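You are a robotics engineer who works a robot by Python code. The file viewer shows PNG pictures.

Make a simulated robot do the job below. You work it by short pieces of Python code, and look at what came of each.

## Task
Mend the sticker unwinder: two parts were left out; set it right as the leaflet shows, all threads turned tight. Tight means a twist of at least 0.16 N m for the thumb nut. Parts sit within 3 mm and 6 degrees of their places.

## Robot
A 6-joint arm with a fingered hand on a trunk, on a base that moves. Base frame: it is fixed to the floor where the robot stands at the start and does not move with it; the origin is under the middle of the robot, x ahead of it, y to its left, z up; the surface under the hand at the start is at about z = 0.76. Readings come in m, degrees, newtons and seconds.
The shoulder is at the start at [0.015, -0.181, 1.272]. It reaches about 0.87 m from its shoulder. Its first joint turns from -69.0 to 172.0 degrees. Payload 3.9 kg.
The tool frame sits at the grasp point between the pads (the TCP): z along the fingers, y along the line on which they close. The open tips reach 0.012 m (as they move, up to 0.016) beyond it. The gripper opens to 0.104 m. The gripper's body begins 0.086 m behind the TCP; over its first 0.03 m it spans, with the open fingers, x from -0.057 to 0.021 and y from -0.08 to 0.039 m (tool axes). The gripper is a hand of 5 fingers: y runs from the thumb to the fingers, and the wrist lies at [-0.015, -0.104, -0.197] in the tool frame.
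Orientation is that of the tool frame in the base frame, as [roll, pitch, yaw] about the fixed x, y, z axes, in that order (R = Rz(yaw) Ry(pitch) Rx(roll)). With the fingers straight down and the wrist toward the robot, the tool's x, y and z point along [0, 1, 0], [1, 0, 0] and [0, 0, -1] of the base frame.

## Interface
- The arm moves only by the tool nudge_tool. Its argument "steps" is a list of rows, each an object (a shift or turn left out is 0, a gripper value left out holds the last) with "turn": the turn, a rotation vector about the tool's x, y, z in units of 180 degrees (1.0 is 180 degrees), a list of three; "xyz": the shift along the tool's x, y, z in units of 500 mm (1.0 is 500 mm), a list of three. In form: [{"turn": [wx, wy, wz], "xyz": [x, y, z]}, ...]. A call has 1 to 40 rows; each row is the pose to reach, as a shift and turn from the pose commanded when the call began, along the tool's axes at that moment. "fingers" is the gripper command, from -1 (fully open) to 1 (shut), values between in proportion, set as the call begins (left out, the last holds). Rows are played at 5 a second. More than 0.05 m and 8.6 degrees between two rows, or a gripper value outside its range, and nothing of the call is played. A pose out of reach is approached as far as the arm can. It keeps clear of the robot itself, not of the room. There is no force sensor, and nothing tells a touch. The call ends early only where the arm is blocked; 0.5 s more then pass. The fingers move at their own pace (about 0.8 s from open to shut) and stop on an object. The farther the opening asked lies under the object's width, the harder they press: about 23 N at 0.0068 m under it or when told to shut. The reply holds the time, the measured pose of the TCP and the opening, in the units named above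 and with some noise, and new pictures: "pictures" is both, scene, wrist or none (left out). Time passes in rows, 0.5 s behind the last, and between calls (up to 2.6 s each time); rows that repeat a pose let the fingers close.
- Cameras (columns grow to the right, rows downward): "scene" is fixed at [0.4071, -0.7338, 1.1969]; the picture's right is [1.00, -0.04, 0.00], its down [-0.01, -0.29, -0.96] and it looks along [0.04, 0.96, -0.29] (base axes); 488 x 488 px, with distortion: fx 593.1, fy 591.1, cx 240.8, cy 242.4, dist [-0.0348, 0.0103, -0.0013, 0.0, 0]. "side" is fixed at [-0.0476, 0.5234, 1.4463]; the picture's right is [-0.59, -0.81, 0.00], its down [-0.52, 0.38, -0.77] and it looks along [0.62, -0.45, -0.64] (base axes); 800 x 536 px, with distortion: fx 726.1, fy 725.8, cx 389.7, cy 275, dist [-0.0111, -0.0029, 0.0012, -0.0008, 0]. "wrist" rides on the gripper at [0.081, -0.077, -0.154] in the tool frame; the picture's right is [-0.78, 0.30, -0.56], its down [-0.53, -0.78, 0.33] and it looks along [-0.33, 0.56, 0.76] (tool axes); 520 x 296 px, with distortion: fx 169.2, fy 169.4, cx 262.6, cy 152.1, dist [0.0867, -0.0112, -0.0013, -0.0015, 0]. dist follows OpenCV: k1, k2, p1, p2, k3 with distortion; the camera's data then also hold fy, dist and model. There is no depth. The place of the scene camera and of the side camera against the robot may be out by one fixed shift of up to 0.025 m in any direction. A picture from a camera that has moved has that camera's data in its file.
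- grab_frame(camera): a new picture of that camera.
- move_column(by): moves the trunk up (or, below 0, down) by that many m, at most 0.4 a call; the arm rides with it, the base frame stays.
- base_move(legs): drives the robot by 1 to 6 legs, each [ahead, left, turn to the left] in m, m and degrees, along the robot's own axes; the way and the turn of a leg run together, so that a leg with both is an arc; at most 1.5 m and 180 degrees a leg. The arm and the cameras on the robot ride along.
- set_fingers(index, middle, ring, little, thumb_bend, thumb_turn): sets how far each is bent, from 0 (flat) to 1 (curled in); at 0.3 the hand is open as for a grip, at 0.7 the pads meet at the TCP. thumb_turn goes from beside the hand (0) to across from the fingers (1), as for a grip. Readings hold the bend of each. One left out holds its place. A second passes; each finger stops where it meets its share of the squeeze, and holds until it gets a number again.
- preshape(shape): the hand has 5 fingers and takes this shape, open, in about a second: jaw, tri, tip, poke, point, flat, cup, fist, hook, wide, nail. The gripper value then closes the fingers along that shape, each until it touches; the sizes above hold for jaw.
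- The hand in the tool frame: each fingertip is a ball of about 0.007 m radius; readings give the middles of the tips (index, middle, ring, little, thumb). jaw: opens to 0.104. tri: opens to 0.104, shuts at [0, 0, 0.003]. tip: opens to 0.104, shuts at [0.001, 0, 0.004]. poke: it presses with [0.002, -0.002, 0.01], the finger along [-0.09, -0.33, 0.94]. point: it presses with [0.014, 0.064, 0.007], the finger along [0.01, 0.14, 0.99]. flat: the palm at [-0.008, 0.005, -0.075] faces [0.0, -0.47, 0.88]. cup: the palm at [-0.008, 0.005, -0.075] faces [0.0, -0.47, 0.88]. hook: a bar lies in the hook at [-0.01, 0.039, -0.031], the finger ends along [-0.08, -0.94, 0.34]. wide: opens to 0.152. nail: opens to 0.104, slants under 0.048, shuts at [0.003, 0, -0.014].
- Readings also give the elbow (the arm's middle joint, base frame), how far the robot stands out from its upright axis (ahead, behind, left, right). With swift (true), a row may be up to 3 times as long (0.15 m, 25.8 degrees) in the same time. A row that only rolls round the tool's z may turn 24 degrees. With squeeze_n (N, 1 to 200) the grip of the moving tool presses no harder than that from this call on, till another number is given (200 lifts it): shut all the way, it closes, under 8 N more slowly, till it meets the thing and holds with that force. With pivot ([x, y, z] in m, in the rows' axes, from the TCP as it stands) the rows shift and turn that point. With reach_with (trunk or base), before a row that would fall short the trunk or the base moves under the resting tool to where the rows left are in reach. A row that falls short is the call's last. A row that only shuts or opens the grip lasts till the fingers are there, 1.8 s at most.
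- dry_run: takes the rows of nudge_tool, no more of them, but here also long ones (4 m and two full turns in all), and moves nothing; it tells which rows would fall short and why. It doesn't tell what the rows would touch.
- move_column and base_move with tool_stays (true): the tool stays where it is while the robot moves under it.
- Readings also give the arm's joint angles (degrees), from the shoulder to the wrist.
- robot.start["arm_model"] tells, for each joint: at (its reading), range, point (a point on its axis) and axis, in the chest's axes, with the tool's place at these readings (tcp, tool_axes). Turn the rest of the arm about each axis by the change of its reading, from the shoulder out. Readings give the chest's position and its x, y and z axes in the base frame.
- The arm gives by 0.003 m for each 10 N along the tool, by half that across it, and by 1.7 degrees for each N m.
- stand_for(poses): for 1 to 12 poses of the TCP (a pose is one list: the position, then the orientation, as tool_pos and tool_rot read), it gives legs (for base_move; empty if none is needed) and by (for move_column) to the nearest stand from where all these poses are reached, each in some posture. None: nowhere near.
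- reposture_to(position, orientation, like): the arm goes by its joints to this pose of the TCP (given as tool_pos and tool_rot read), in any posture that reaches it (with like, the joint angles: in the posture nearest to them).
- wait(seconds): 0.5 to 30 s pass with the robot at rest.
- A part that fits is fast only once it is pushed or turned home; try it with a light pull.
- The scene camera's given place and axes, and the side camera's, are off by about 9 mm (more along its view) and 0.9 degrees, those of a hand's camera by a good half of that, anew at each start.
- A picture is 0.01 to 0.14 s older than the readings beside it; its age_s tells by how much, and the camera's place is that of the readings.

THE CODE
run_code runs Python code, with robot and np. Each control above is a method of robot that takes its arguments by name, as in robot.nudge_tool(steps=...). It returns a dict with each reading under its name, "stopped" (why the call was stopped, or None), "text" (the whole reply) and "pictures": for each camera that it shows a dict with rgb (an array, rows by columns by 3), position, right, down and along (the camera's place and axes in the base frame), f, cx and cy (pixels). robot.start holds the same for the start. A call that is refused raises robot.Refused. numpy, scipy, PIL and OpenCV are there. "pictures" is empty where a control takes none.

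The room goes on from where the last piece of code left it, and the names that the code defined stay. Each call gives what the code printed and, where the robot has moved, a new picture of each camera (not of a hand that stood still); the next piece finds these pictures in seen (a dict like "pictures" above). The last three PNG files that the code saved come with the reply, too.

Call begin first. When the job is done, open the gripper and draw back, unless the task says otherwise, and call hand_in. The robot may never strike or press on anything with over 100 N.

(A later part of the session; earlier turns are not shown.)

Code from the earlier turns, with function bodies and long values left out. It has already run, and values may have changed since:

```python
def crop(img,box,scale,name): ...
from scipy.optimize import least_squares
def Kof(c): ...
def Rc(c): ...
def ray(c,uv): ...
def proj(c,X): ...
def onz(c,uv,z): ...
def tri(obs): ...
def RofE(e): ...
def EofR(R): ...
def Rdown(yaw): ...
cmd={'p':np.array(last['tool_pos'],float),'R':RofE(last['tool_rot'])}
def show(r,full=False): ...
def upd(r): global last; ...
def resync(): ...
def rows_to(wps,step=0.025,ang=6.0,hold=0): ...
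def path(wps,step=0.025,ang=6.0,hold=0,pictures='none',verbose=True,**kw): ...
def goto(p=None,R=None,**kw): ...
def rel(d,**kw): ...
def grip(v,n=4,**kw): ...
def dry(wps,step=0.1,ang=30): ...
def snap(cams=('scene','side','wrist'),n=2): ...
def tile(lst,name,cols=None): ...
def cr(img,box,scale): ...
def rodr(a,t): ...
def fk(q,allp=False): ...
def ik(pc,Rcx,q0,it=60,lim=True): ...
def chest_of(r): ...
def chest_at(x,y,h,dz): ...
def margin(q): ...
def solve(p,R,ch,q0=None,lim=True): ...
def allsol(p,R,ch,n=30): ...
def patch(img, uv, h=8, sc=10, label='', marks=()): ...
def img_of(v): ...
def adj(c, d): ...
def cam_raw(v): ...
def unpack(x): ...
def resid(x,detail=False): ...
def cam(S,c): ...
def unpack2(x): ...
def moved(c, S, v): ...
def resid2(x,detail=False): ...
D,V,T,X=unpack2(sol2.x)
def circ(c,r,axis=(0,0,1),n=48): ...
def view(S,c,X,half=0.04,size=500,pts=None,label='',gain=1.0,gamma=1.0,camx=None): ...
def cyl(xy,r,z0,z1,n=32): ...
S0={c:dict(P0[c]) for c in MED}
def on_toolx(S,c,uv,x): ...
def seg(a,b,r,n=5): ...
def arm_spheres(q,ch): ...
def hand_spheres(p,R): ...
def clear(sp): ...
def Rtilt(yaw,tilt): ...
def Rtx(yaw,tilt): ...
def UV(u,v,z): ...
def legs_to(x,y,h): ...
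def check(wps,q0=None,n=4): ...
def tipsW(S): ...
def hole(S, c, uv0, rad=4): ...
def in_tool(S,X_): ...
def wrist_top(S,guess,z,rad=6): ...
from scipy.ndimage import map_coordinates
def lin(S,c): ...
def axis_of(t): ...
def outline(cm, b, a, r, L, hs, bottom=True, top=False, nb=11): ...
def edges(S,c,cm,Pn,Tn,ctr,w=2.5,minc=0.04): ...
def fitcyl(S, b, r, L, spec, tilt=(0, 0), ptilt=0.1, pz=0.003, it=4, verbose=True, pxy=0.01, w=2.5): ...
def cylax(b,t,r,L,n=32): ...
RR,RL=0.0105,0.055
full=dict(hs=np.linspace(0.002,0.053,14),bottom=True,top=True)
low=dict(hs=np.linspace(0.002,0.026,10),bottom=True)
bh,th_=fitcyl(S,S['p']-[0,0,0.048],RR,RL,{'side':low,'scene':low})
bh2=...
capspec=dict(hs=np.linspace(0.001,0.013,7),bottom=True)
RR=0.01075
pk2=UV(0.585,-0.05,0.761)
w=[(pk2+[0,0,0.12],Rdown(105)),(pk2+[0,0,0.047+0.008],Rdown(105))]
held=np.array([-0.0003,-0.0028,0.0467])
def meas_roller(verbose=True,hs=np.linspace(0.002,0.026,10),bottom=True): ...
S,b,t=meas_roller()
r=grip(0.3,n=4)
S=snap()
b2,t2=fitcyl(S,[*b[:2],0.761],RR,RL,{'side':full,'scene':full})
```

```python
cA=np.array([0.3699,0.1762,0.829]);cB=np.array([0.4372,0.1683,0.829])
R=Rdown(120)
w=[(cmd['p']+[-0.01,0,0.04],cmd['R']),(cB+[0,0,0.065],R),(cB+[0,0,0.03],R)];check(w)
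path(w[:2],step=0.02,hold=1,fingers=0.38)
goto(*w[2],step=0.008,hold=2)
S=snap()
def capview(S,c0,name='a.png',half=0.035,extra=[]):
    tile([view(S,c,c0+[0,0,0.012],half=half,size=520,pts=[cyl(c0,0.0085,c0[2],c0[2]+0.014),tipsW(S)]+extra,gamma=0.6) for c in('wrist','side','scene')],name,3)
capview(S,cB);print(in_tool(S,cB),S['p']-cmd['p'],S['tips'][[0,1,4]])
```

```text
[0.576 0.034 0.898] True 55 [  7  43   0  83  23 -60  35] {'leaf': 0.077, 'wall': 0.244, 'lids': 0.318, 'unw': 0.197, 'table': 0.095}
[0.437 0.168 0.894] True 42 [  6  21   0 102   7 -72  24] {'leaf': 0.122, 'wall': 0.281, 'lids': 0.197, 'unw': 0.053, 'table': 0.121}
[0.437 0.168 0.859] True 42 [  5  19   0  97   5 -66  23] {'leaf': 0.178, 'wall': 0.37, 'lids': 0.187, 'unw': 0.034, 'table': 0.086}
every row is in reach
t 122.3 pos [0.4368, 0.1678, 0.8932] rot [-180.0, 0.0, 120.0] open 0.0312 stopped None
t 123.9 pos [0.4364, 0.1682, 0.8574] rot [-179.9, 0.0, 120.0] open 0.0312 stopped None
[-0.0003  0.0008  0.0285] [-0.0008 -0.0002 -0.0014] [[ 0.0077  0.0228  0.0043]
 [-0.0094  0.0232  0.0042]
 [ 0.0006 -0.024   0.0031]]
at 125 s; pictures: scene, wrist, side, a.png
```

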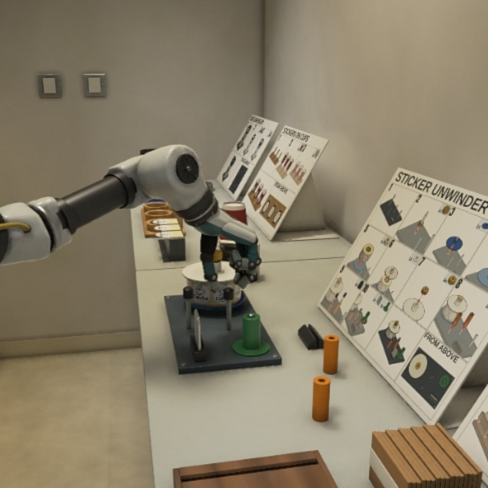

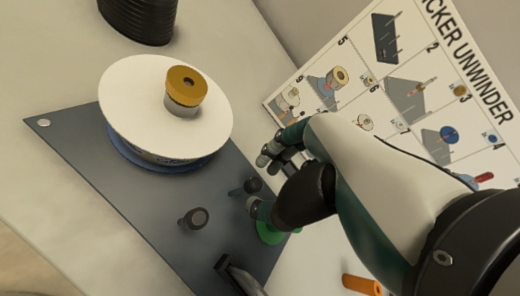

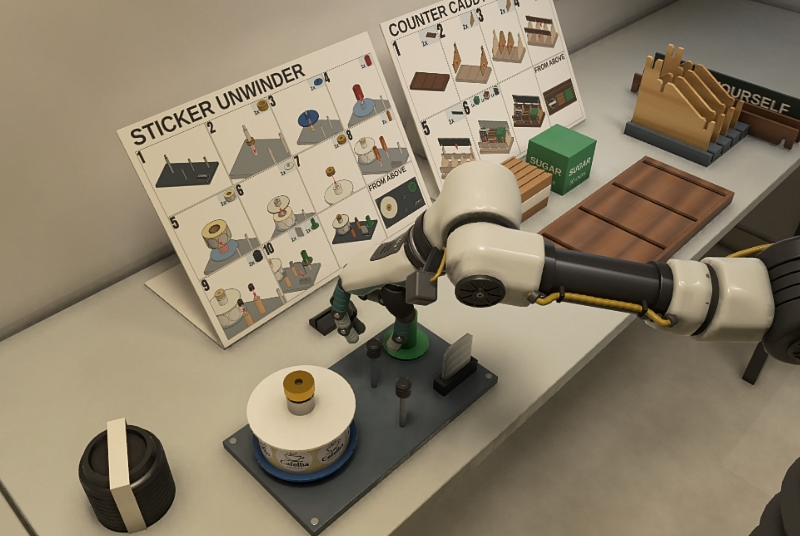

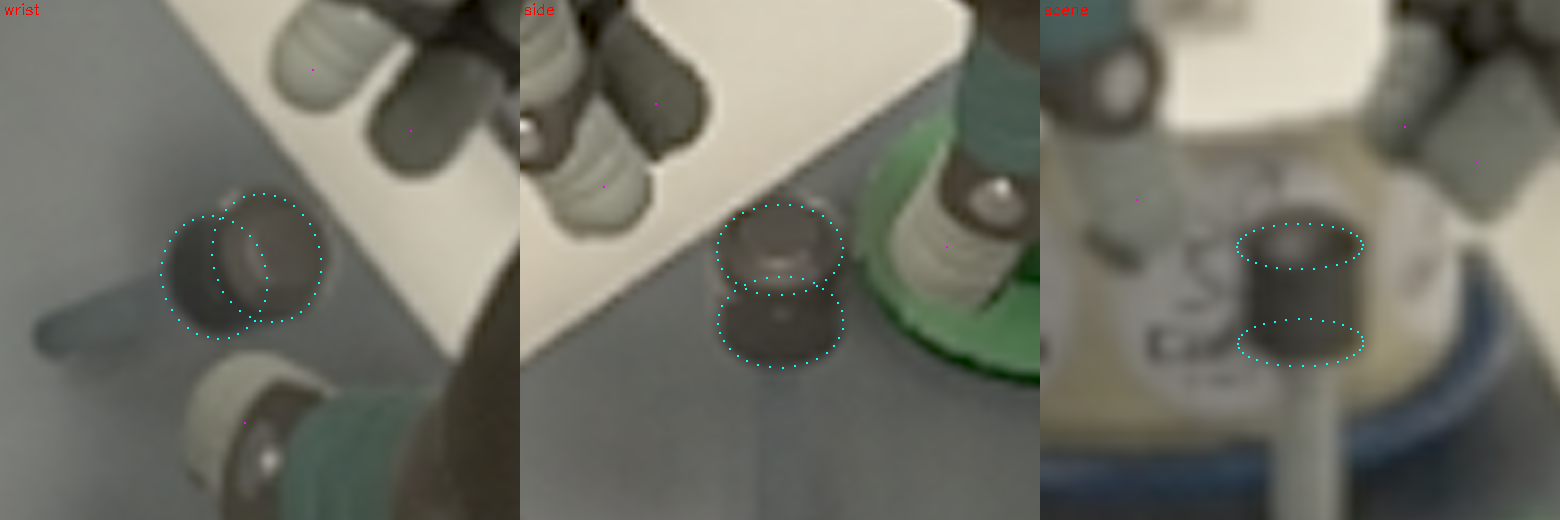

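```python
goto(cmd['p']+cmd['R']@[-0.0004,0.001,0.0145],step=0.005,hold=2)
r=grip(1.0,n=8,squeeze_n=7);show(r,True)
r=grip(1.0,n=3,squeeze_n=20);show(r,True)
S=snap();capview(S,cB);print(in_tool(S,cB),S['p']-cmd['p'])
```

```text
t 126.0 pos [0.4383, 0.1686, 0.8436] rot [-179.9, 0.0, 120.0] open 0.0312 stopped None
t 128.8 pos [0.4383, 0.1686, 0.8433] rot [-179.9, 0.0, 120.0] open 0.0077 stopped None
t 128.8 pos [0.4383, 0.1686, 0.8433] rot [-179.9, 0.0, 120.0] open 0.0077 stopped None
  tips [[0.0094, 0.0104, 0.0041], [-0.0088, 0.0095, 0.0051], [-0.0248, -0.0048, -0.0653], [-0.0366, -0.0056, -0.0705], [0.0, -0.0147, 0.0033]] 
  bend [0.67, 0.67, 1.0, 1.0, 0.65, 1.0] joints [4.9, 17.8, 0.0, 94.2, 4.1, -64.3, 23.0] elbow [0.1062, -0.082, 1.0125]
t 129.5 pos [0.4378, 0.1691, 0.8419] rot [-179.8, -0.1, 120.0] open 0.0074 stopped None
t 129.5 pos [0.4378, 0.1691, 0.8419] rot [-179.8, -0.1, 120.0] open 0.0074 stopped None
  tips [[0.0081, 0.0107, 0.004], [-0.0124, 0.0091, 0.004], [-0.0248, -0.0048, -0.0653], [-0.0369, -0.0053, -0.0702], [-0.0002, -0.0125, 0.0028]] 
  bend [0.68, 0.69, 1.0, 1.0, 0.65, 1.0] joints [4.9, 17.8, 0.0, 94.2, 4.1, -64.3, 23.0] elbow [0.1088, -0.0843, 1.01]
[-0.0005 -0.0008  0.0129] [-0.0006  0.0007 -0.0027]
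at 131 s; pictures: scene, wrist, side, a.png
```

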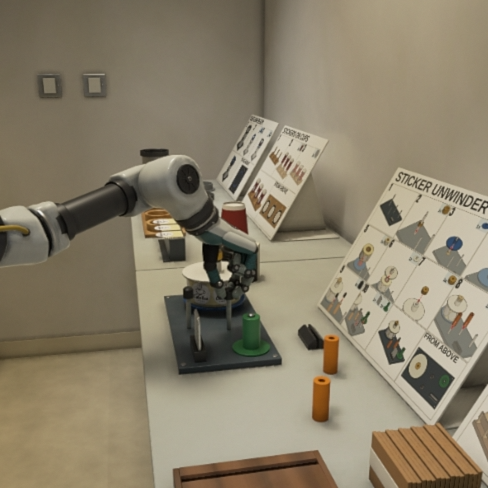

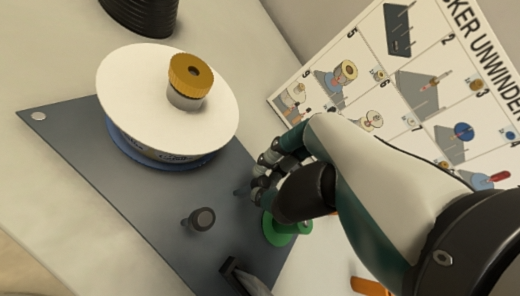

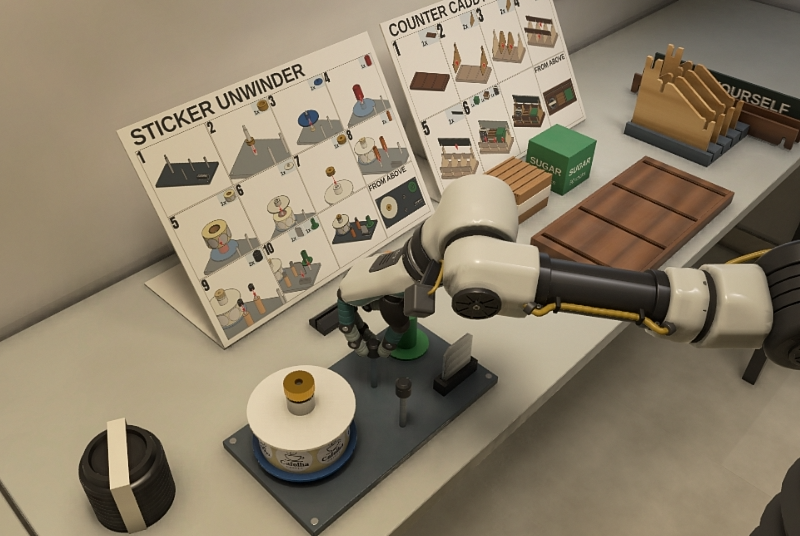

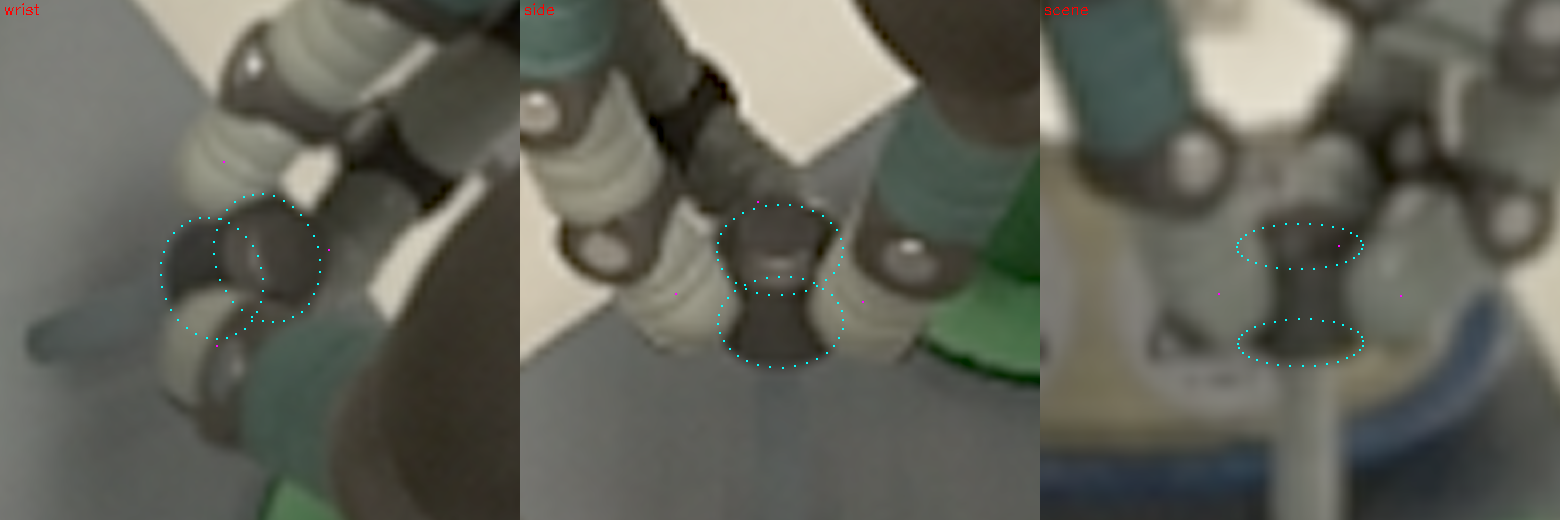

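```python
SS=[]
for i in range(3):
    r=rel([0,0,0.003],step=0.0015,hold=1,verbose=False);print((np.array(r['tool_pos'])-cmd['p'])*1000,r['tool_pos'],r['opening'],np.array(r['fingertips'])[[0,1,4]].ravel())
S=snap();capview(S,cB)
```

```text
[-0.766   1.2464 -3.9   ] [0.4375, 0.1697, 0.8436] 0.0064 [ 0.0081  0.0107  0.004  -0.0121  0.0078  0.004  -0.0011 -0.0132  0.0033]
[-1.766   1.1464  0.    ] [0.4365, 0.1696, 0.8505] 0.0064 [ 0.0081  0.0107  0.004  -0.0121  0.0078  0.004  -0.0011 -0.0132  0.0033]
[-0.066   0.0464 -1.3   ] [0.4382, 0.1685, 0.8522] 0.0067 [ 0.0073  0.0103  0.0037 -0.0121  0.0078  0.004  -0.0006 -0.0127  0.0023]
at 134 s; pictures: scene, wrist, side, a.png
```

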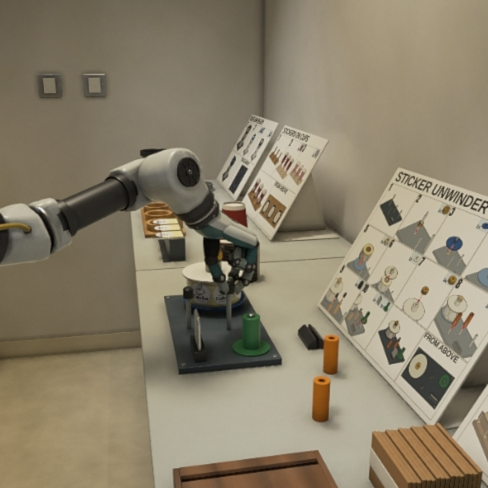

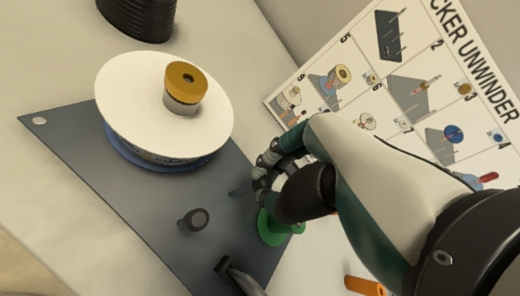

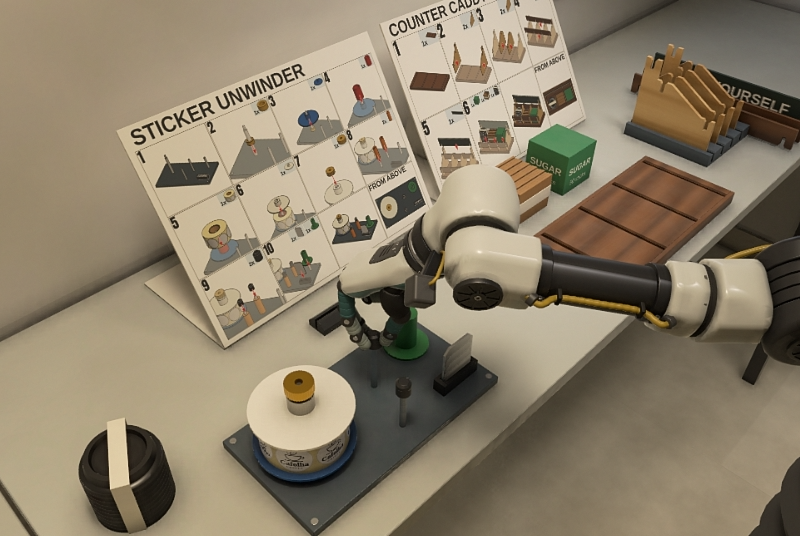

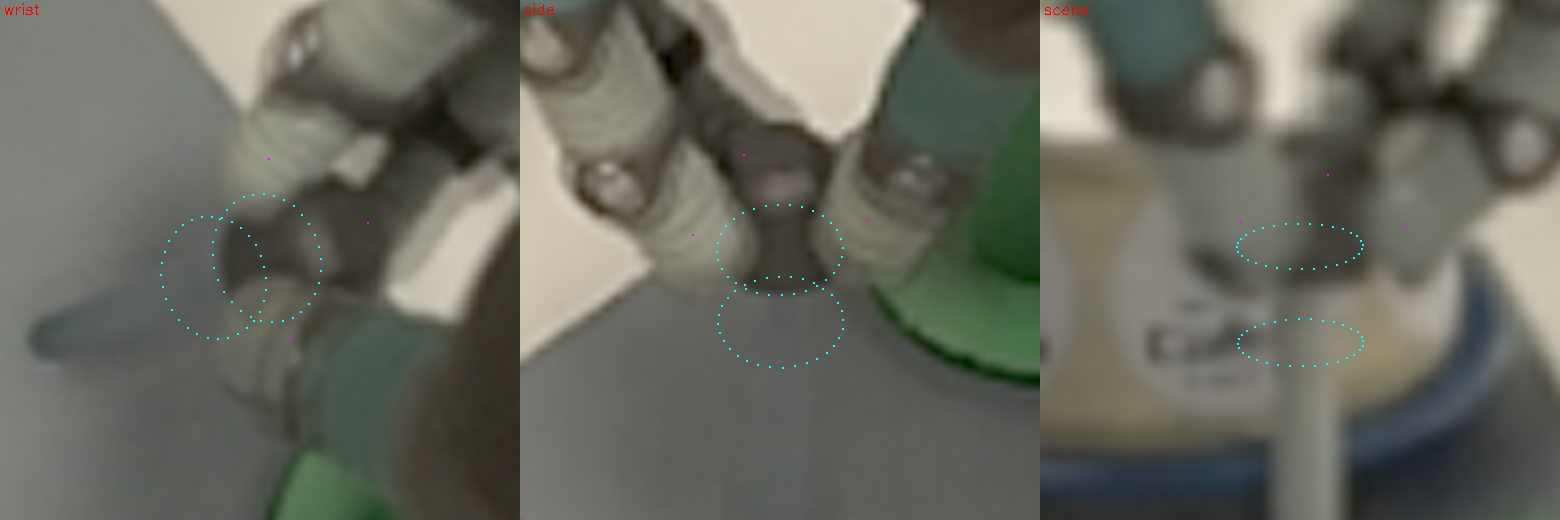

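```python
r=rel([0,0,0.012],step=0.003,hold=1,squeeze_n=12);show(r,True)
r=rel([0,0,0.02],step=0.008,hold=1)
S=snap(n=3);SB=S
tile([view(S,c,cB+[0,0,0.03],half=0.04,size=520,pts=[cyl(cB,0.004,0.829,0.841,16),tipsW(S)],gamma=0.6) for c in('wrist','side','scene')],'a.png',3)
```

```text
t 135.4 pos [0.4378, 0.1686, 0.8659] rot [-180.0, 0.1, 119.9] open 0.0061 stopped None
t 135.4 pos [0.4378, 0.1686, 0.8659] rot [-180.0, 0.1, 119.9] open 0.0061 stopped None
  tips [[0.0091, 0.0091, 0.0042], [-0.0092, 0.0076, 0.0038], [-0.0256, -0.0036, -0.0663], [-0.0369, -0.0053, -0.0702], [0.0012, -0.0143, 0.0034]] 
  bend [0.68, 0.69, 1.0, 1.0, 0.66, 1.0] joints [5.0, 19.1, 0.0, 97.9, 5.1, -68.0, 23.5] elbow [0.1143, -0.0889, 1.0103]
t 136.5 pos [0.4381, 0.1695, 0.8851] rot [-180.0, 0.1, 119.9] open 0.0068 stopped None
at 138 s; pictures: scene, wrist, side, a.png
```

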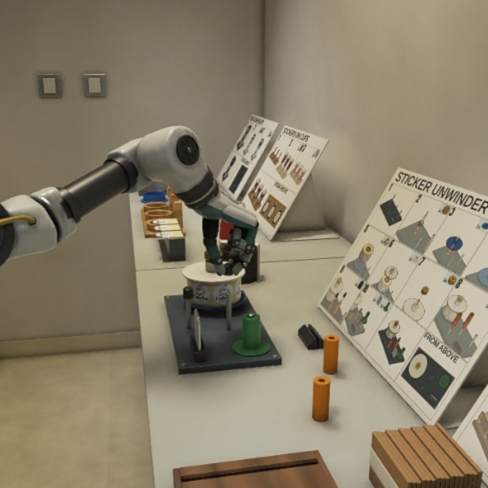

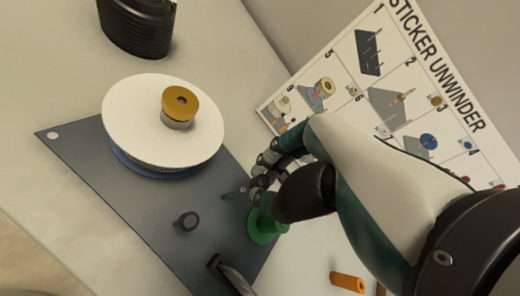

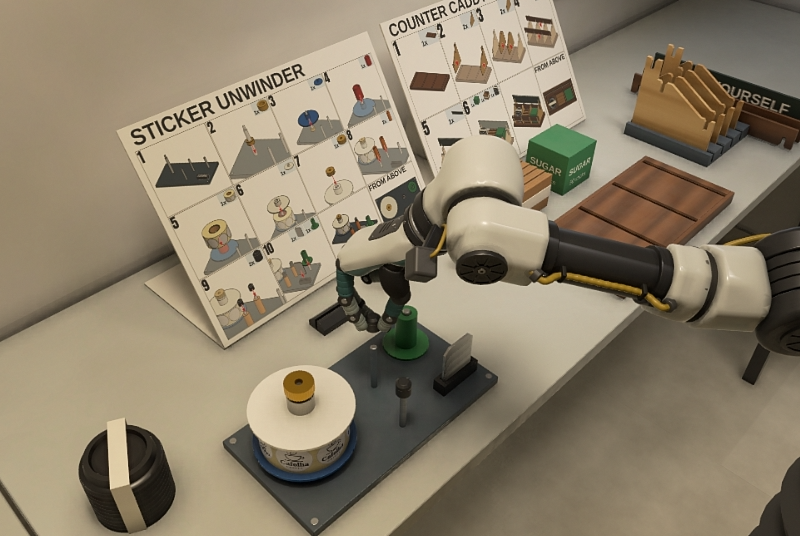

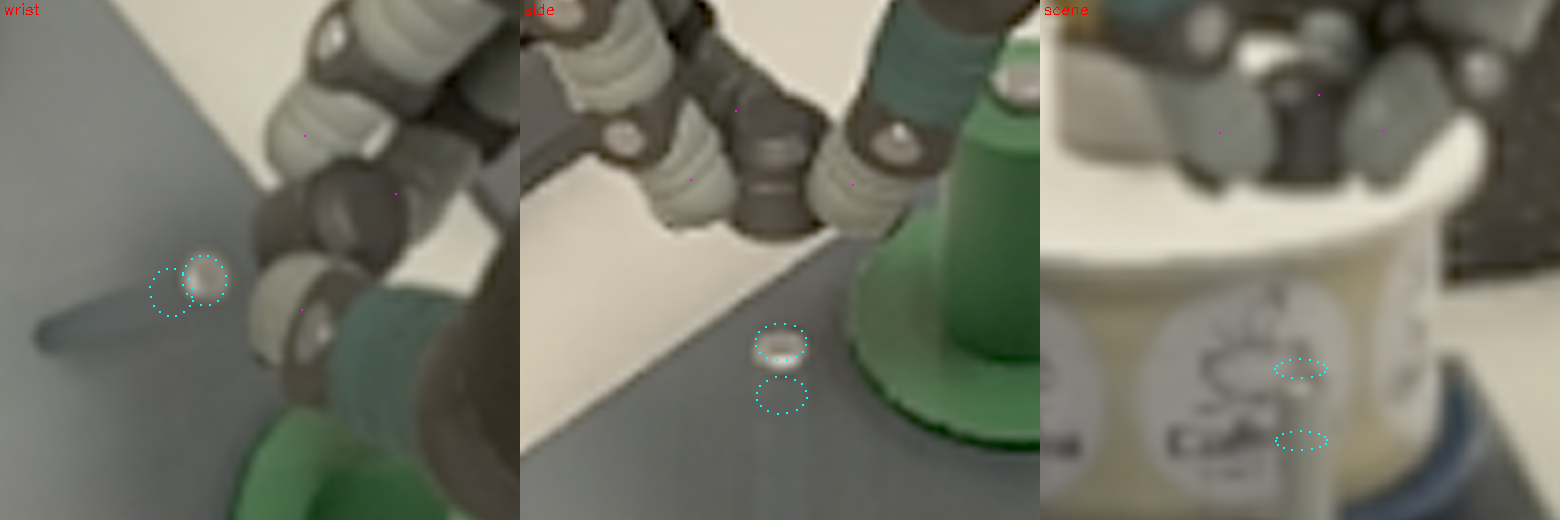

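```python
pkB=UV(0.495,-0.075,0.761);pkA=UV(0.425,-0.07,0.761);print(pkB,pkA)
R=Rdown(115)
w=[(pkB+[0,0,0.12],R),(pkB+[0,0,0.025],R)];check(w)
path(w,step=0.02,hold=2)
S=snap(n=3)
c0=S['p']+S['R']@[0,-0.001,0.012]
tile([view(S,c,c0+[0,0,0.006],half=0.03,size=520,pts=[cyl(c0,0.0085,c0[2],c0[2]+0.014),tipsW(S)],gamma=0.7) for c in('wrist','side','scene')],'a.png',3);print(c0)
```

```text
[ 0.5006 -0.0036  0.761 ] [ 0.4306 -0.0087  0.761 ]
[ 0.501 -0.004  0.881] True 42 [-20  58   0  99  28 -46  47] {'leaf': 0.16, 'wall': 0.331, 'lids': 0.236, 'unw': 0.086, 'table': 0.108}
[ 0.501 -0.004  0.786] True 48 [ -9  40   0  82  23 -40  29] {'leaf': 0.118, 'wall': 0.331, 'lids': 0.344, 'unw': 0.177, 'table': 0.013}
every row is in reach
t 141.5 pos [0.4988, -0.0035, 0.7851] rot [179.9, 0.0, 115.0] open 0.0064 stopped None
[ 0.4978 -0.0039  0.7733]
at 143 s; pictures: scene, wrist, side, a.png
```

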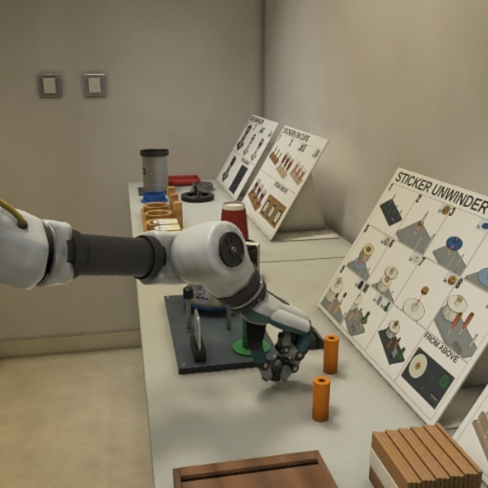

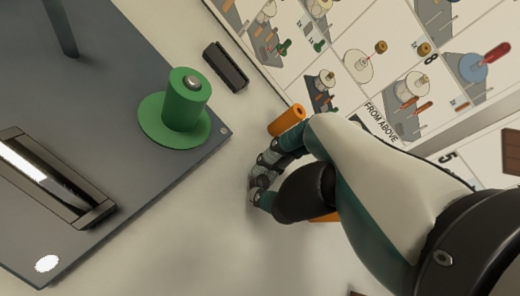

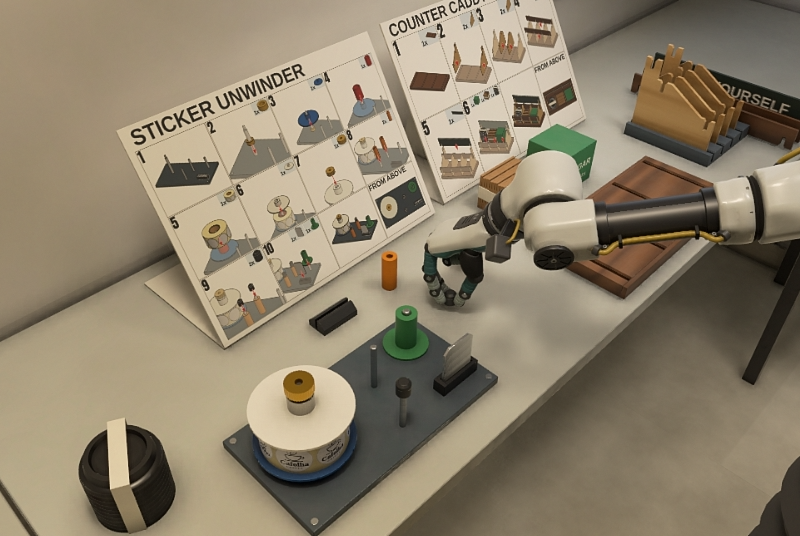

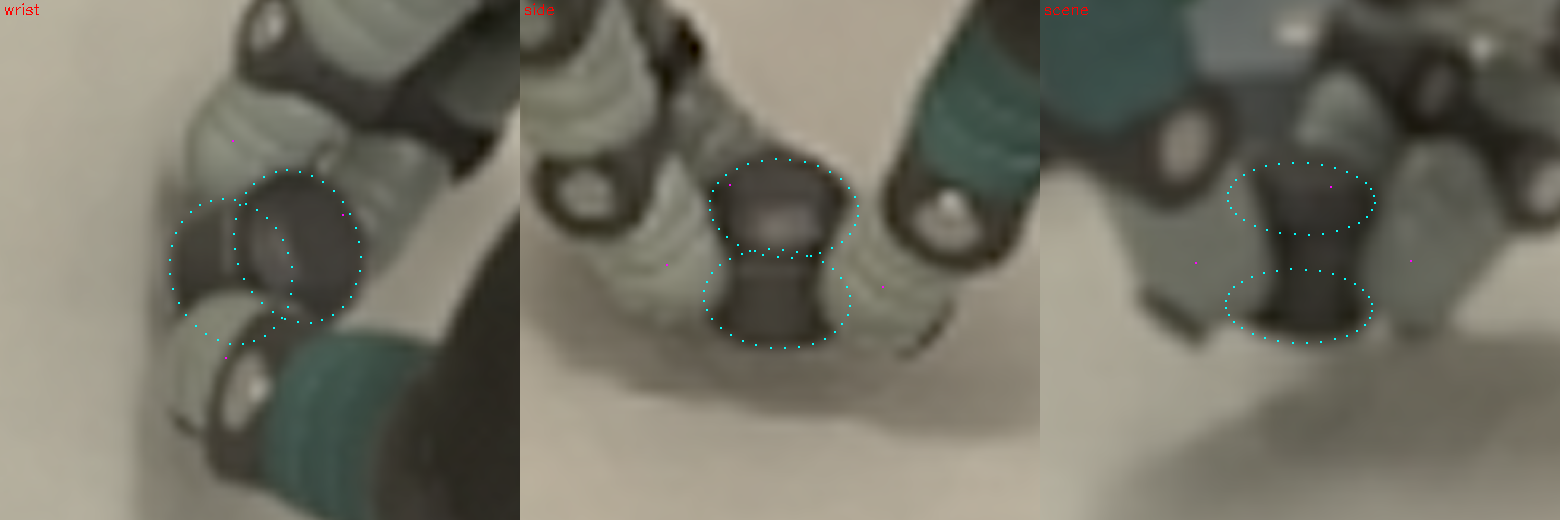

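```python
rel([0,0,-0.0122],step=0.003,hold=2)
r=grip(0.75,n=4,squeeze_n=6);show(r,True)
r=grip(0.42,n=4)
rel([0,0,0.04],step=0.008,hold=1)
S=snap(n=3)
capfull=dict(hs=np.linspace(0.001,0.013,7),bottom=True)
bB,tB=fitcyl(S,[*c0[:2],0.761],0.0085,0.018,{'side':capfull,'scene':capfull},ptilt=0.002)
capview(S,bB)
```

```text
t 144.5 pos [0.5007, -0.003, 0.7738] rot [179.8, 0.0, 115.0] open 0.0064 stopped None
t 146.0 pos [0.5007, -0.0033, 0.7738] rot [179.9, 0.0, 115.0] open 0.0122 stopped None
t 146.0 pos [0.5007, -0.0033, 0.7738] rot [179.9, 0.0, 115.0] open 0.0122 stopped None
  tips [[0.0091, 0.014, 0.004], [-0.008, 0.0146, 0.0034], [-0.0251, -0.005, -0.0602], [-0.0372, -0.008, -0.0639], [0.0002, -0.0155, 0.0032]] 
  bend [0.64, 0.64, 0.98, 0.98, 0.65, 1.0] joints [-8.7, 38.4, 0.0, 80.6, 22.0, -39.5, 28.8] elbow [0.1439, -0.2029, 1.0606]
t 147.4 pos [0.5006, -0.0033, 0.7738] rot [179.9, 0.0, 115.0] open 0.0284 stopped None
t 149.1 pos [0.5007, -0.0019, 0.8127] rot [179.9, 0.0, 115.0] open 0.0284 stopped None
fit b [ 0.5008 -0.0031  0.7604] tilt deg [-0.    0.01] dr mm [ 0.28 -0.11] {'side': (25, 0.09), 'scene': (25, 0.1)}
at 151 s; pictures: scene, wrist, side, a.png
```

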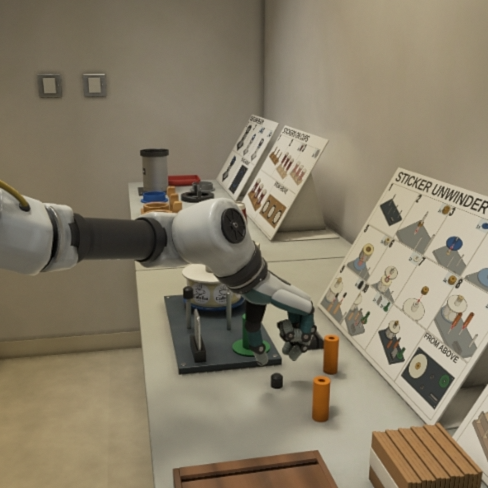

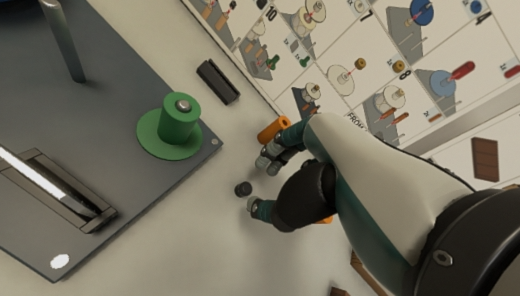

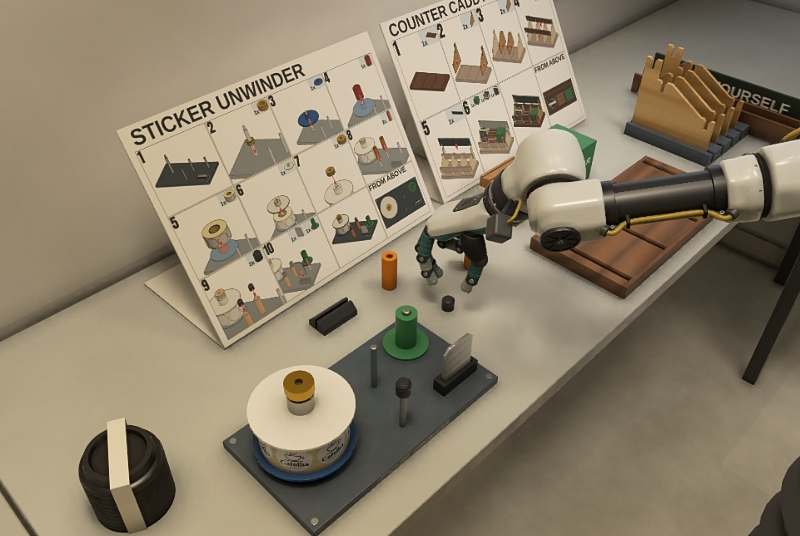

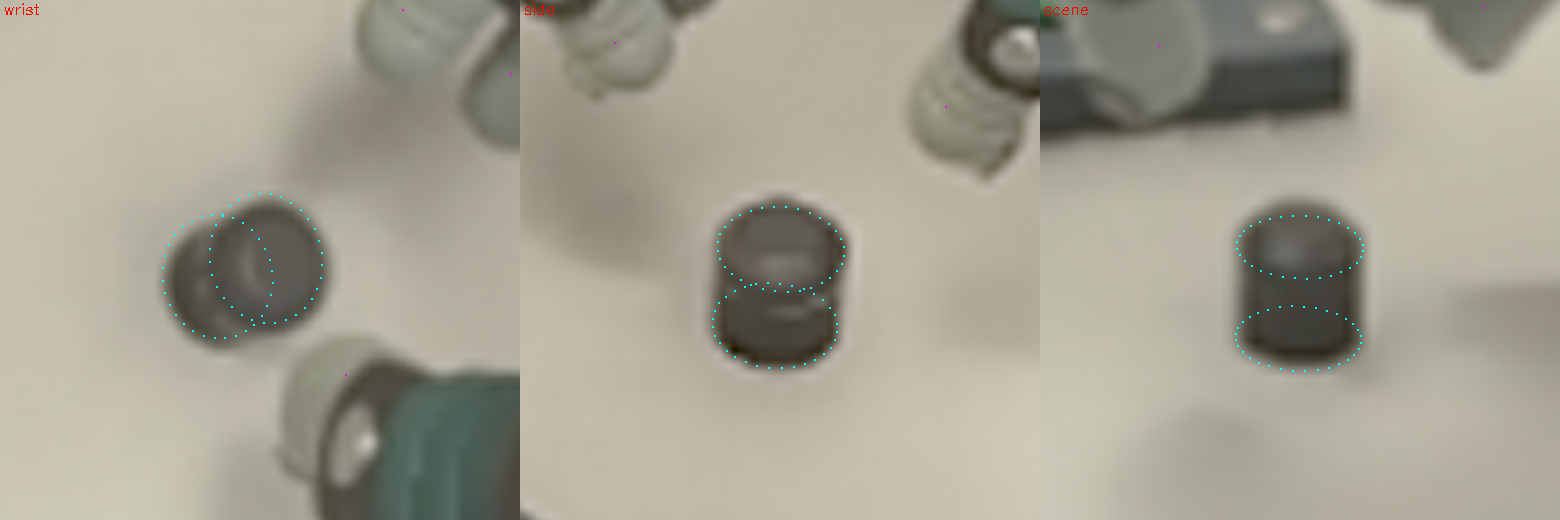

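```python
R=Rdown(120)
w=[(np.r_[cmd['p'][:2],0.885],cmd['R']),(cA+[0,0,0.06],R),(cA+[0,0,0.028],R)];check(w)
path(w[:2],step=0.02,hold=1,fingers=0.38)
goto(*w[2],step=0.008,hold=2)
S=snap();capview(S,cA);print(in_tool(S,cA),S['p']-cmd['p'],S['tips'][[0,1,4]])
```

```text
[ 0.501 -0.004  0.885] True 44 [-21  59   0 100  28 -46  48] {'leaf': 0.136, 'wall': 0.331, 'lids': 0.358, 'unw': 0.201, 'table': 0.059}
[0.37  0.176 0.889] True 33 [  0  11   0 111  -3 -76  23] {'leaf': 0.184, 'wall': 0.357, 'lids': 0.198, 'unw': 0.041, 'table': 0.113}
[0.37  0.176 0.857] True 33 [ -2  10   0 106  -4 -70  23] {'leaf': 0.234, 'wall': 0.436, 'lids': 0.189, 'unw': 0.019, 'table': 0.084}
every row is in reach
t 154.2 pos [0.3674, 0.1762, 0.8879] rot [179.9, 0.2, 119.9] open 0.0304 stopped None
t 155.4 pos [0.3695, 0.1749, 0.8563] rot [179.9, 0.1, 119.8] open 0.0304 stopped None
[0.0012 0.001  0.0275] [-0.0004 -0.0015 -0.0004] [[ 0.0075  0.0228  0.0035]
 [-0.0086  0.0229  0.0043]
 [ 0.0008 -0.0239  0.003 ]]
at 156 s; pictures: scene, wrist, side, a.png
```

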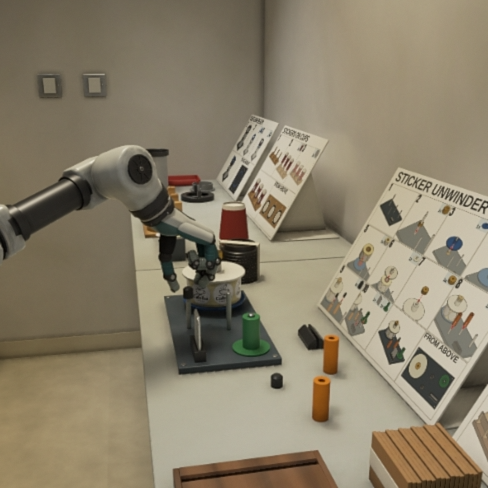

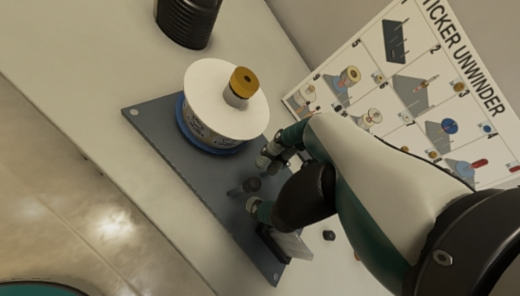

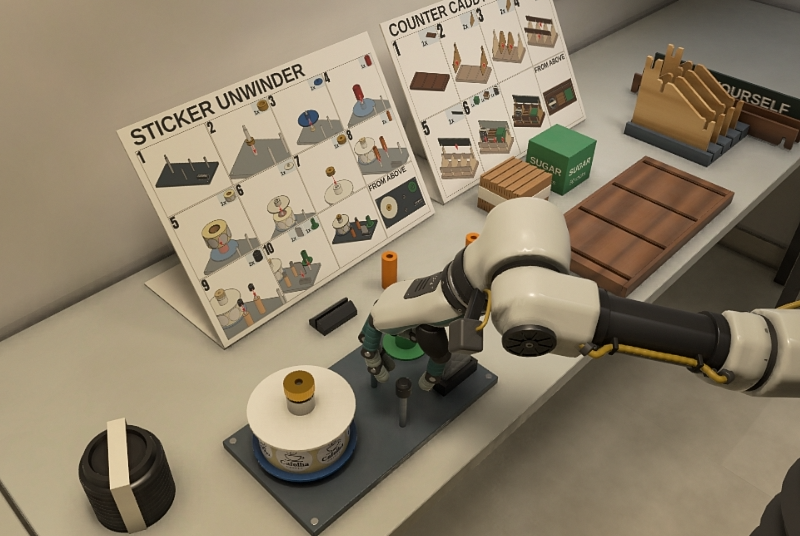

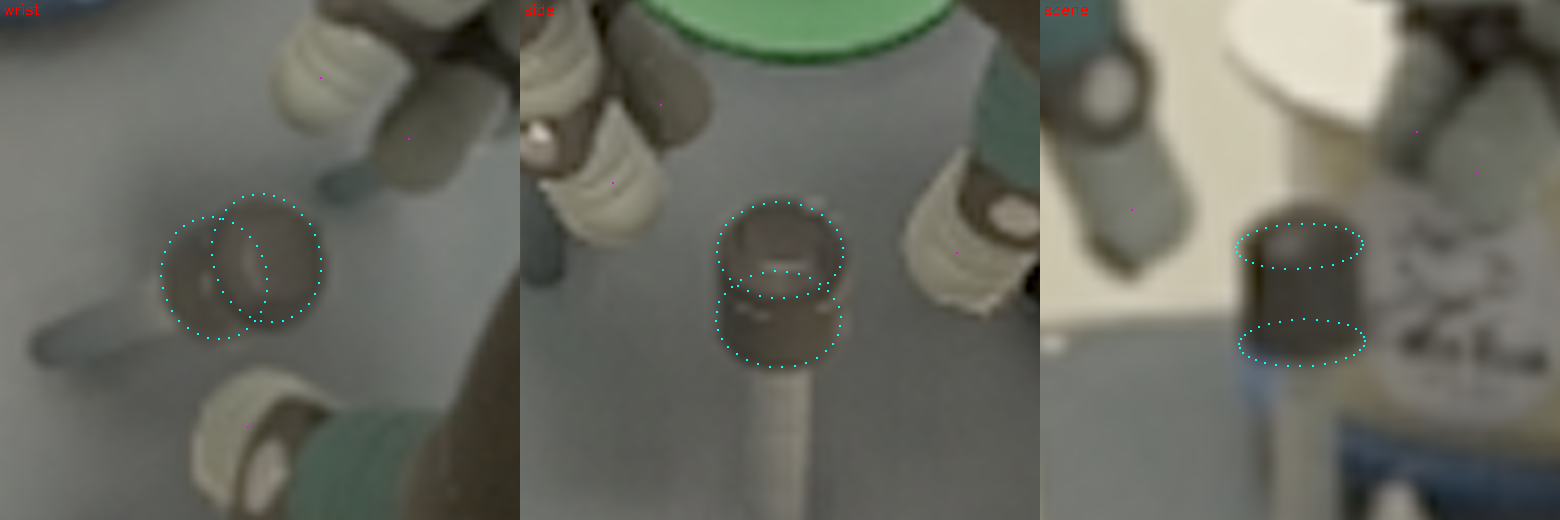

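```python
goto(cmd['p']+cmd['R']@[0.0008,0.0015,0.012],step=0.005,hold=2)
r=grip(1.0,n=8,squeeze_n=7)
r=grip(1.0,n=3,squeeze_n=18);show(r,True)
S1=snap()
for i in range(4):
    r=rel([0,0,0.003],step=0.0015,hold=1,verbose=False);print((np.array(r['tool_pos'])-cmd['p'])*1000,r['tool_pos'],r['opening'],np.array(r['fingertips'])[[0,1,4]].ravel())
S=snap()
tile([view(Sx,c,cA+[0,0,0.012],half=0.035,size=520,pts=[cyl(cA,0.0085,cA[2],cA[2]+0.014),tipsW(Sx)],gamma=0.6) for Sx in(S1,S) for c in('wrist','side','scene')],'a.png',3)
```

```text
t 157.5 pos [0.3701, 0.1784, 0.8448] rot [179.9, 0.2, 119.8] open 0.0304 stopped None
t 160.0 pos [0.3702, 0.1786, 0.8448] rot [179.9, 0.2, 119.8] open 0.0076 stopped None
t 160.7 pos [0.3699, 0.1783, 0.8445] rot [179.9, 0.2, 119.8] open 0.0077 stopped None
t 160.7 pos [0.3699, 0.1783, 0.8445] rot [179.9, 0.2, 119.8] open 0.0077 stopped None
  tips [[0.01, 0.0078, 0.0049], [-0.009, 0.0099, 0.0034], [-0.0248, -0.004, -0.0648], [-0.0369, -0.0051, -0.0707], [0.0004, -0.0151, 0.0033]] 
  bend [0.67, 0.68, 1.0, 1.0, 0.64, 1.0] joints [-1.6, 9.4, 0.0, 103.8, -4.9, -67.5, 23.3] elbow [0.0506, -0.0805, 0.9941]
[ 0.101   1.0572 -2.8   ] [0.3709, 0.1787, 0.8452] 0.0054 [ 0.0087  0.0085  0.0048 -0.0099  0.0087  0.0036  0.0004 -0.0151  0.0033]
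[ 0.101   0.5572 -1.1   ] [0.3709, 0.1782, 0.8499] 0.0063 [ 0.0098  0.0068  0.0037 -0.008   0.0111  0.0044 -0.001  -0.0154  0.0031]
[-1.699  -0.0428 -0.6   ] [0.3691, 0.1776, 0.8534] 0.0058 [ 0.0095  0.0071  0.0042 -0.0089  0.011   0.0037 -0.0004 -0.0143  0.0031]
[-0.399  -0.9428 -0.7   ] [0.3704, 0.1767, 0.8563] 0.0059 [ 0.0095  0.0071  0.0042 -0.0079  0.0102  0.0038  0.0015 -0.0151  0.003 ]
at 166 s; pictures: scene, wrist, side, a.png
```

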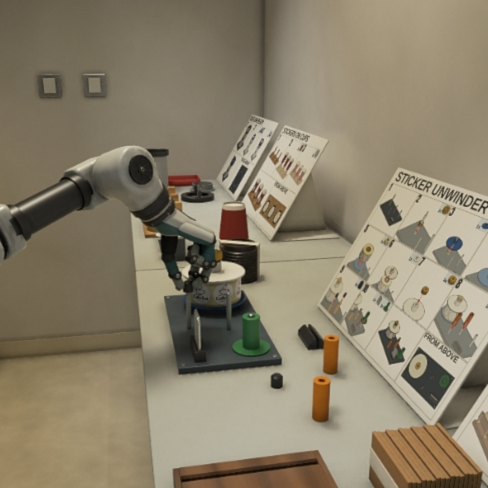

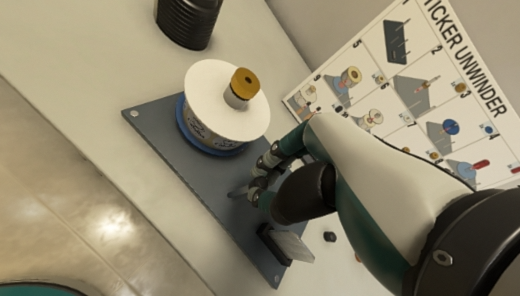

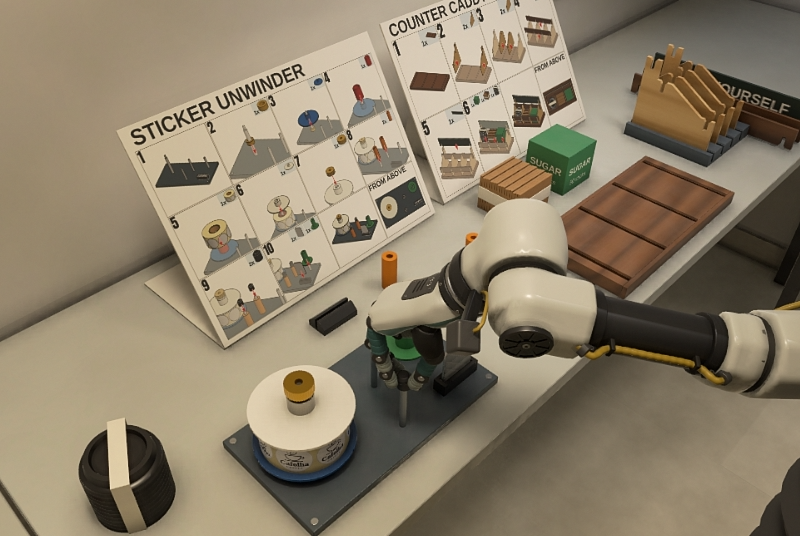

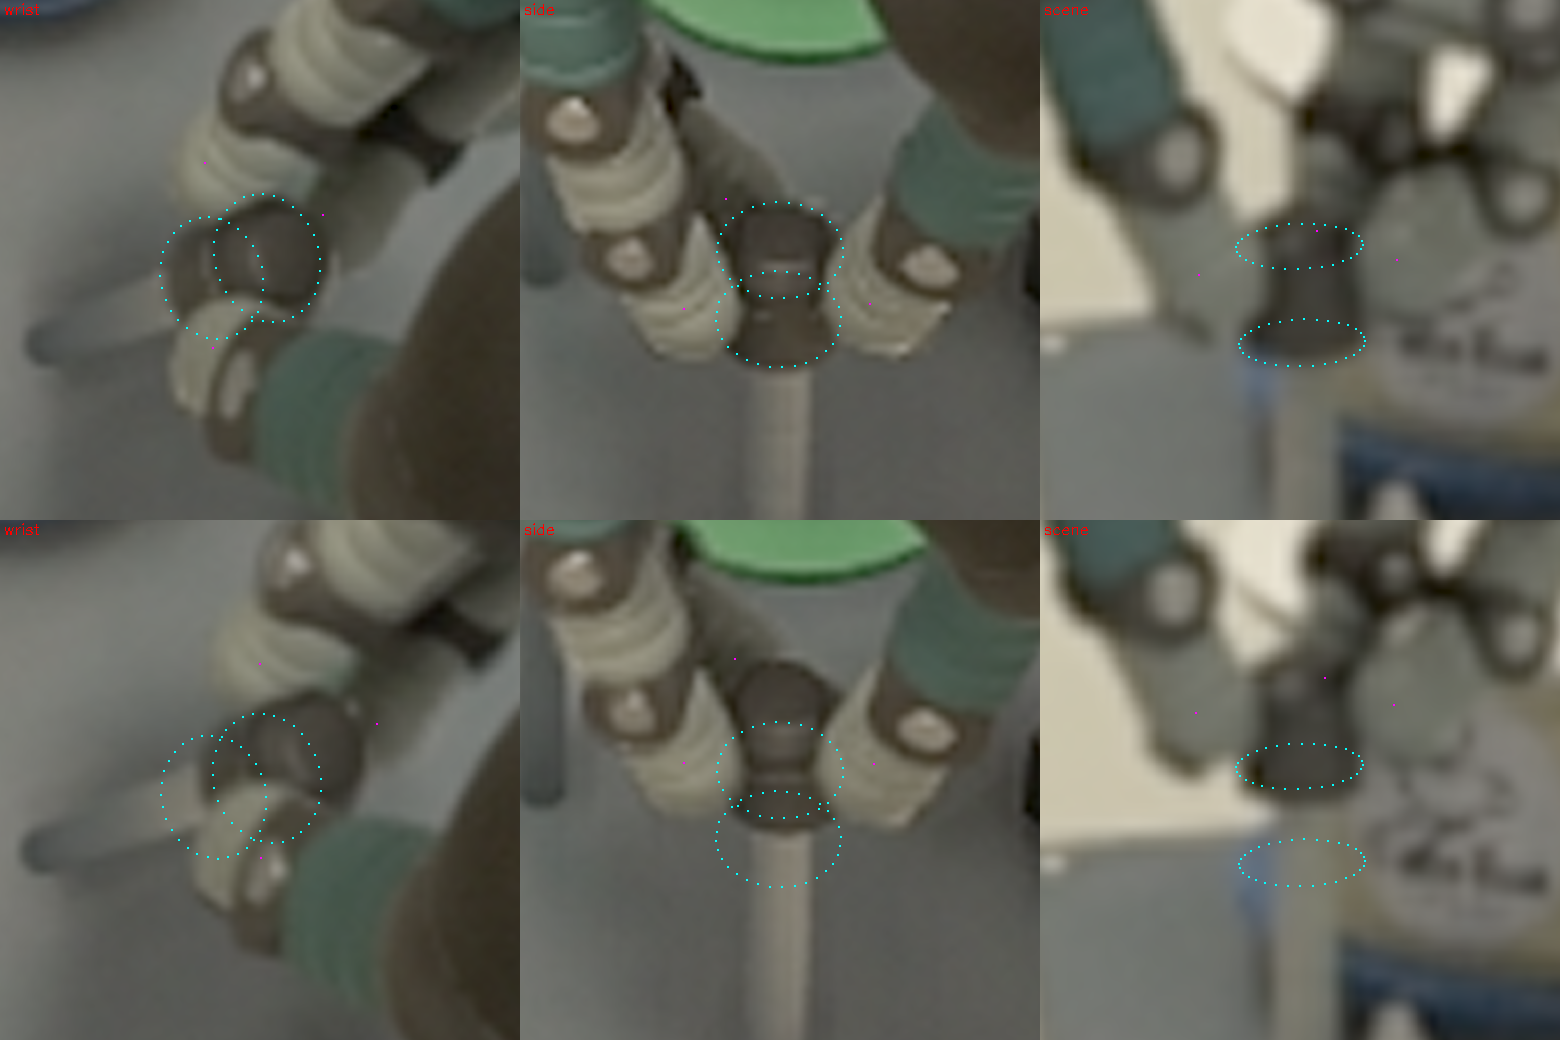

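```python
rel([0,0,0.009],step=0.003,hold=0,squeeze_n=12)
R=Rdown(115)
w=[(np.r_[cmd['p'][:2],0.88],cmd['R']),(pkA+[0,0,0.112],R),(pkA+[0,0,0.025],R)];check(w)
goto(*w[0],step=0.008,hold=1);SA=snap(n=3)
path(w[1:],step=0.018,hold=2)
S=snap(n=3)
c0=S['p']+S['R']@[0,-0.0015,0.0145]
tile([view(S,c,c0+[0,0,0.006],half=0.03,size=520,pts=[cyl(c0,0.0085,c0[2],c0[2]+0.014),tipsW(S)],gamma=0.7) for c in('wrist','side','scene')],'a.png',3);print(c0)
```

```text
t 167.4 pos [0.3711, 0.1769, 0.8656] rot [179.9, 0.2, 119.9] open 0.0058 stopped None
[0.371 0.178 0.88 ] True 34 [ -1  11   0 109  -3 -74  23] {'leaf': 0.239, 'wall': 0.435, 'lids': 0.19, 'unw': 0.026, 'table': 0.096}
[ 0.431 -0.009  0.873] True 28 [-38  64   0 110  13 -42  70] {'leaf': 0.217, 'wall': 0.401, 'lids': 0.234, 'unw': 0.067, 'table': 0.1}
[ 0.431 -0.009  0.786] True 34 [-23  40   0  95  13 -41  43] {'leaf': 0.183, 'wall': 0.401, 'lids': 0.361, 'unw': 0.194, 'table': 0.013}
every row is in reach
t 168.2 pos [0.3691, 0.1766, 0.8784] rot [179.9, 0.2, 119.8] open 0.007 stopped None
t 173.5 pos [0.4307, -0.0082, 0.7875] rot [-179.9, 0.1, 115.2] open 0.0067 stopped None
[ 0.4291 -0.0091  0.7731]
at 175 s; pictures: scene, wrist, side, a.png
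```

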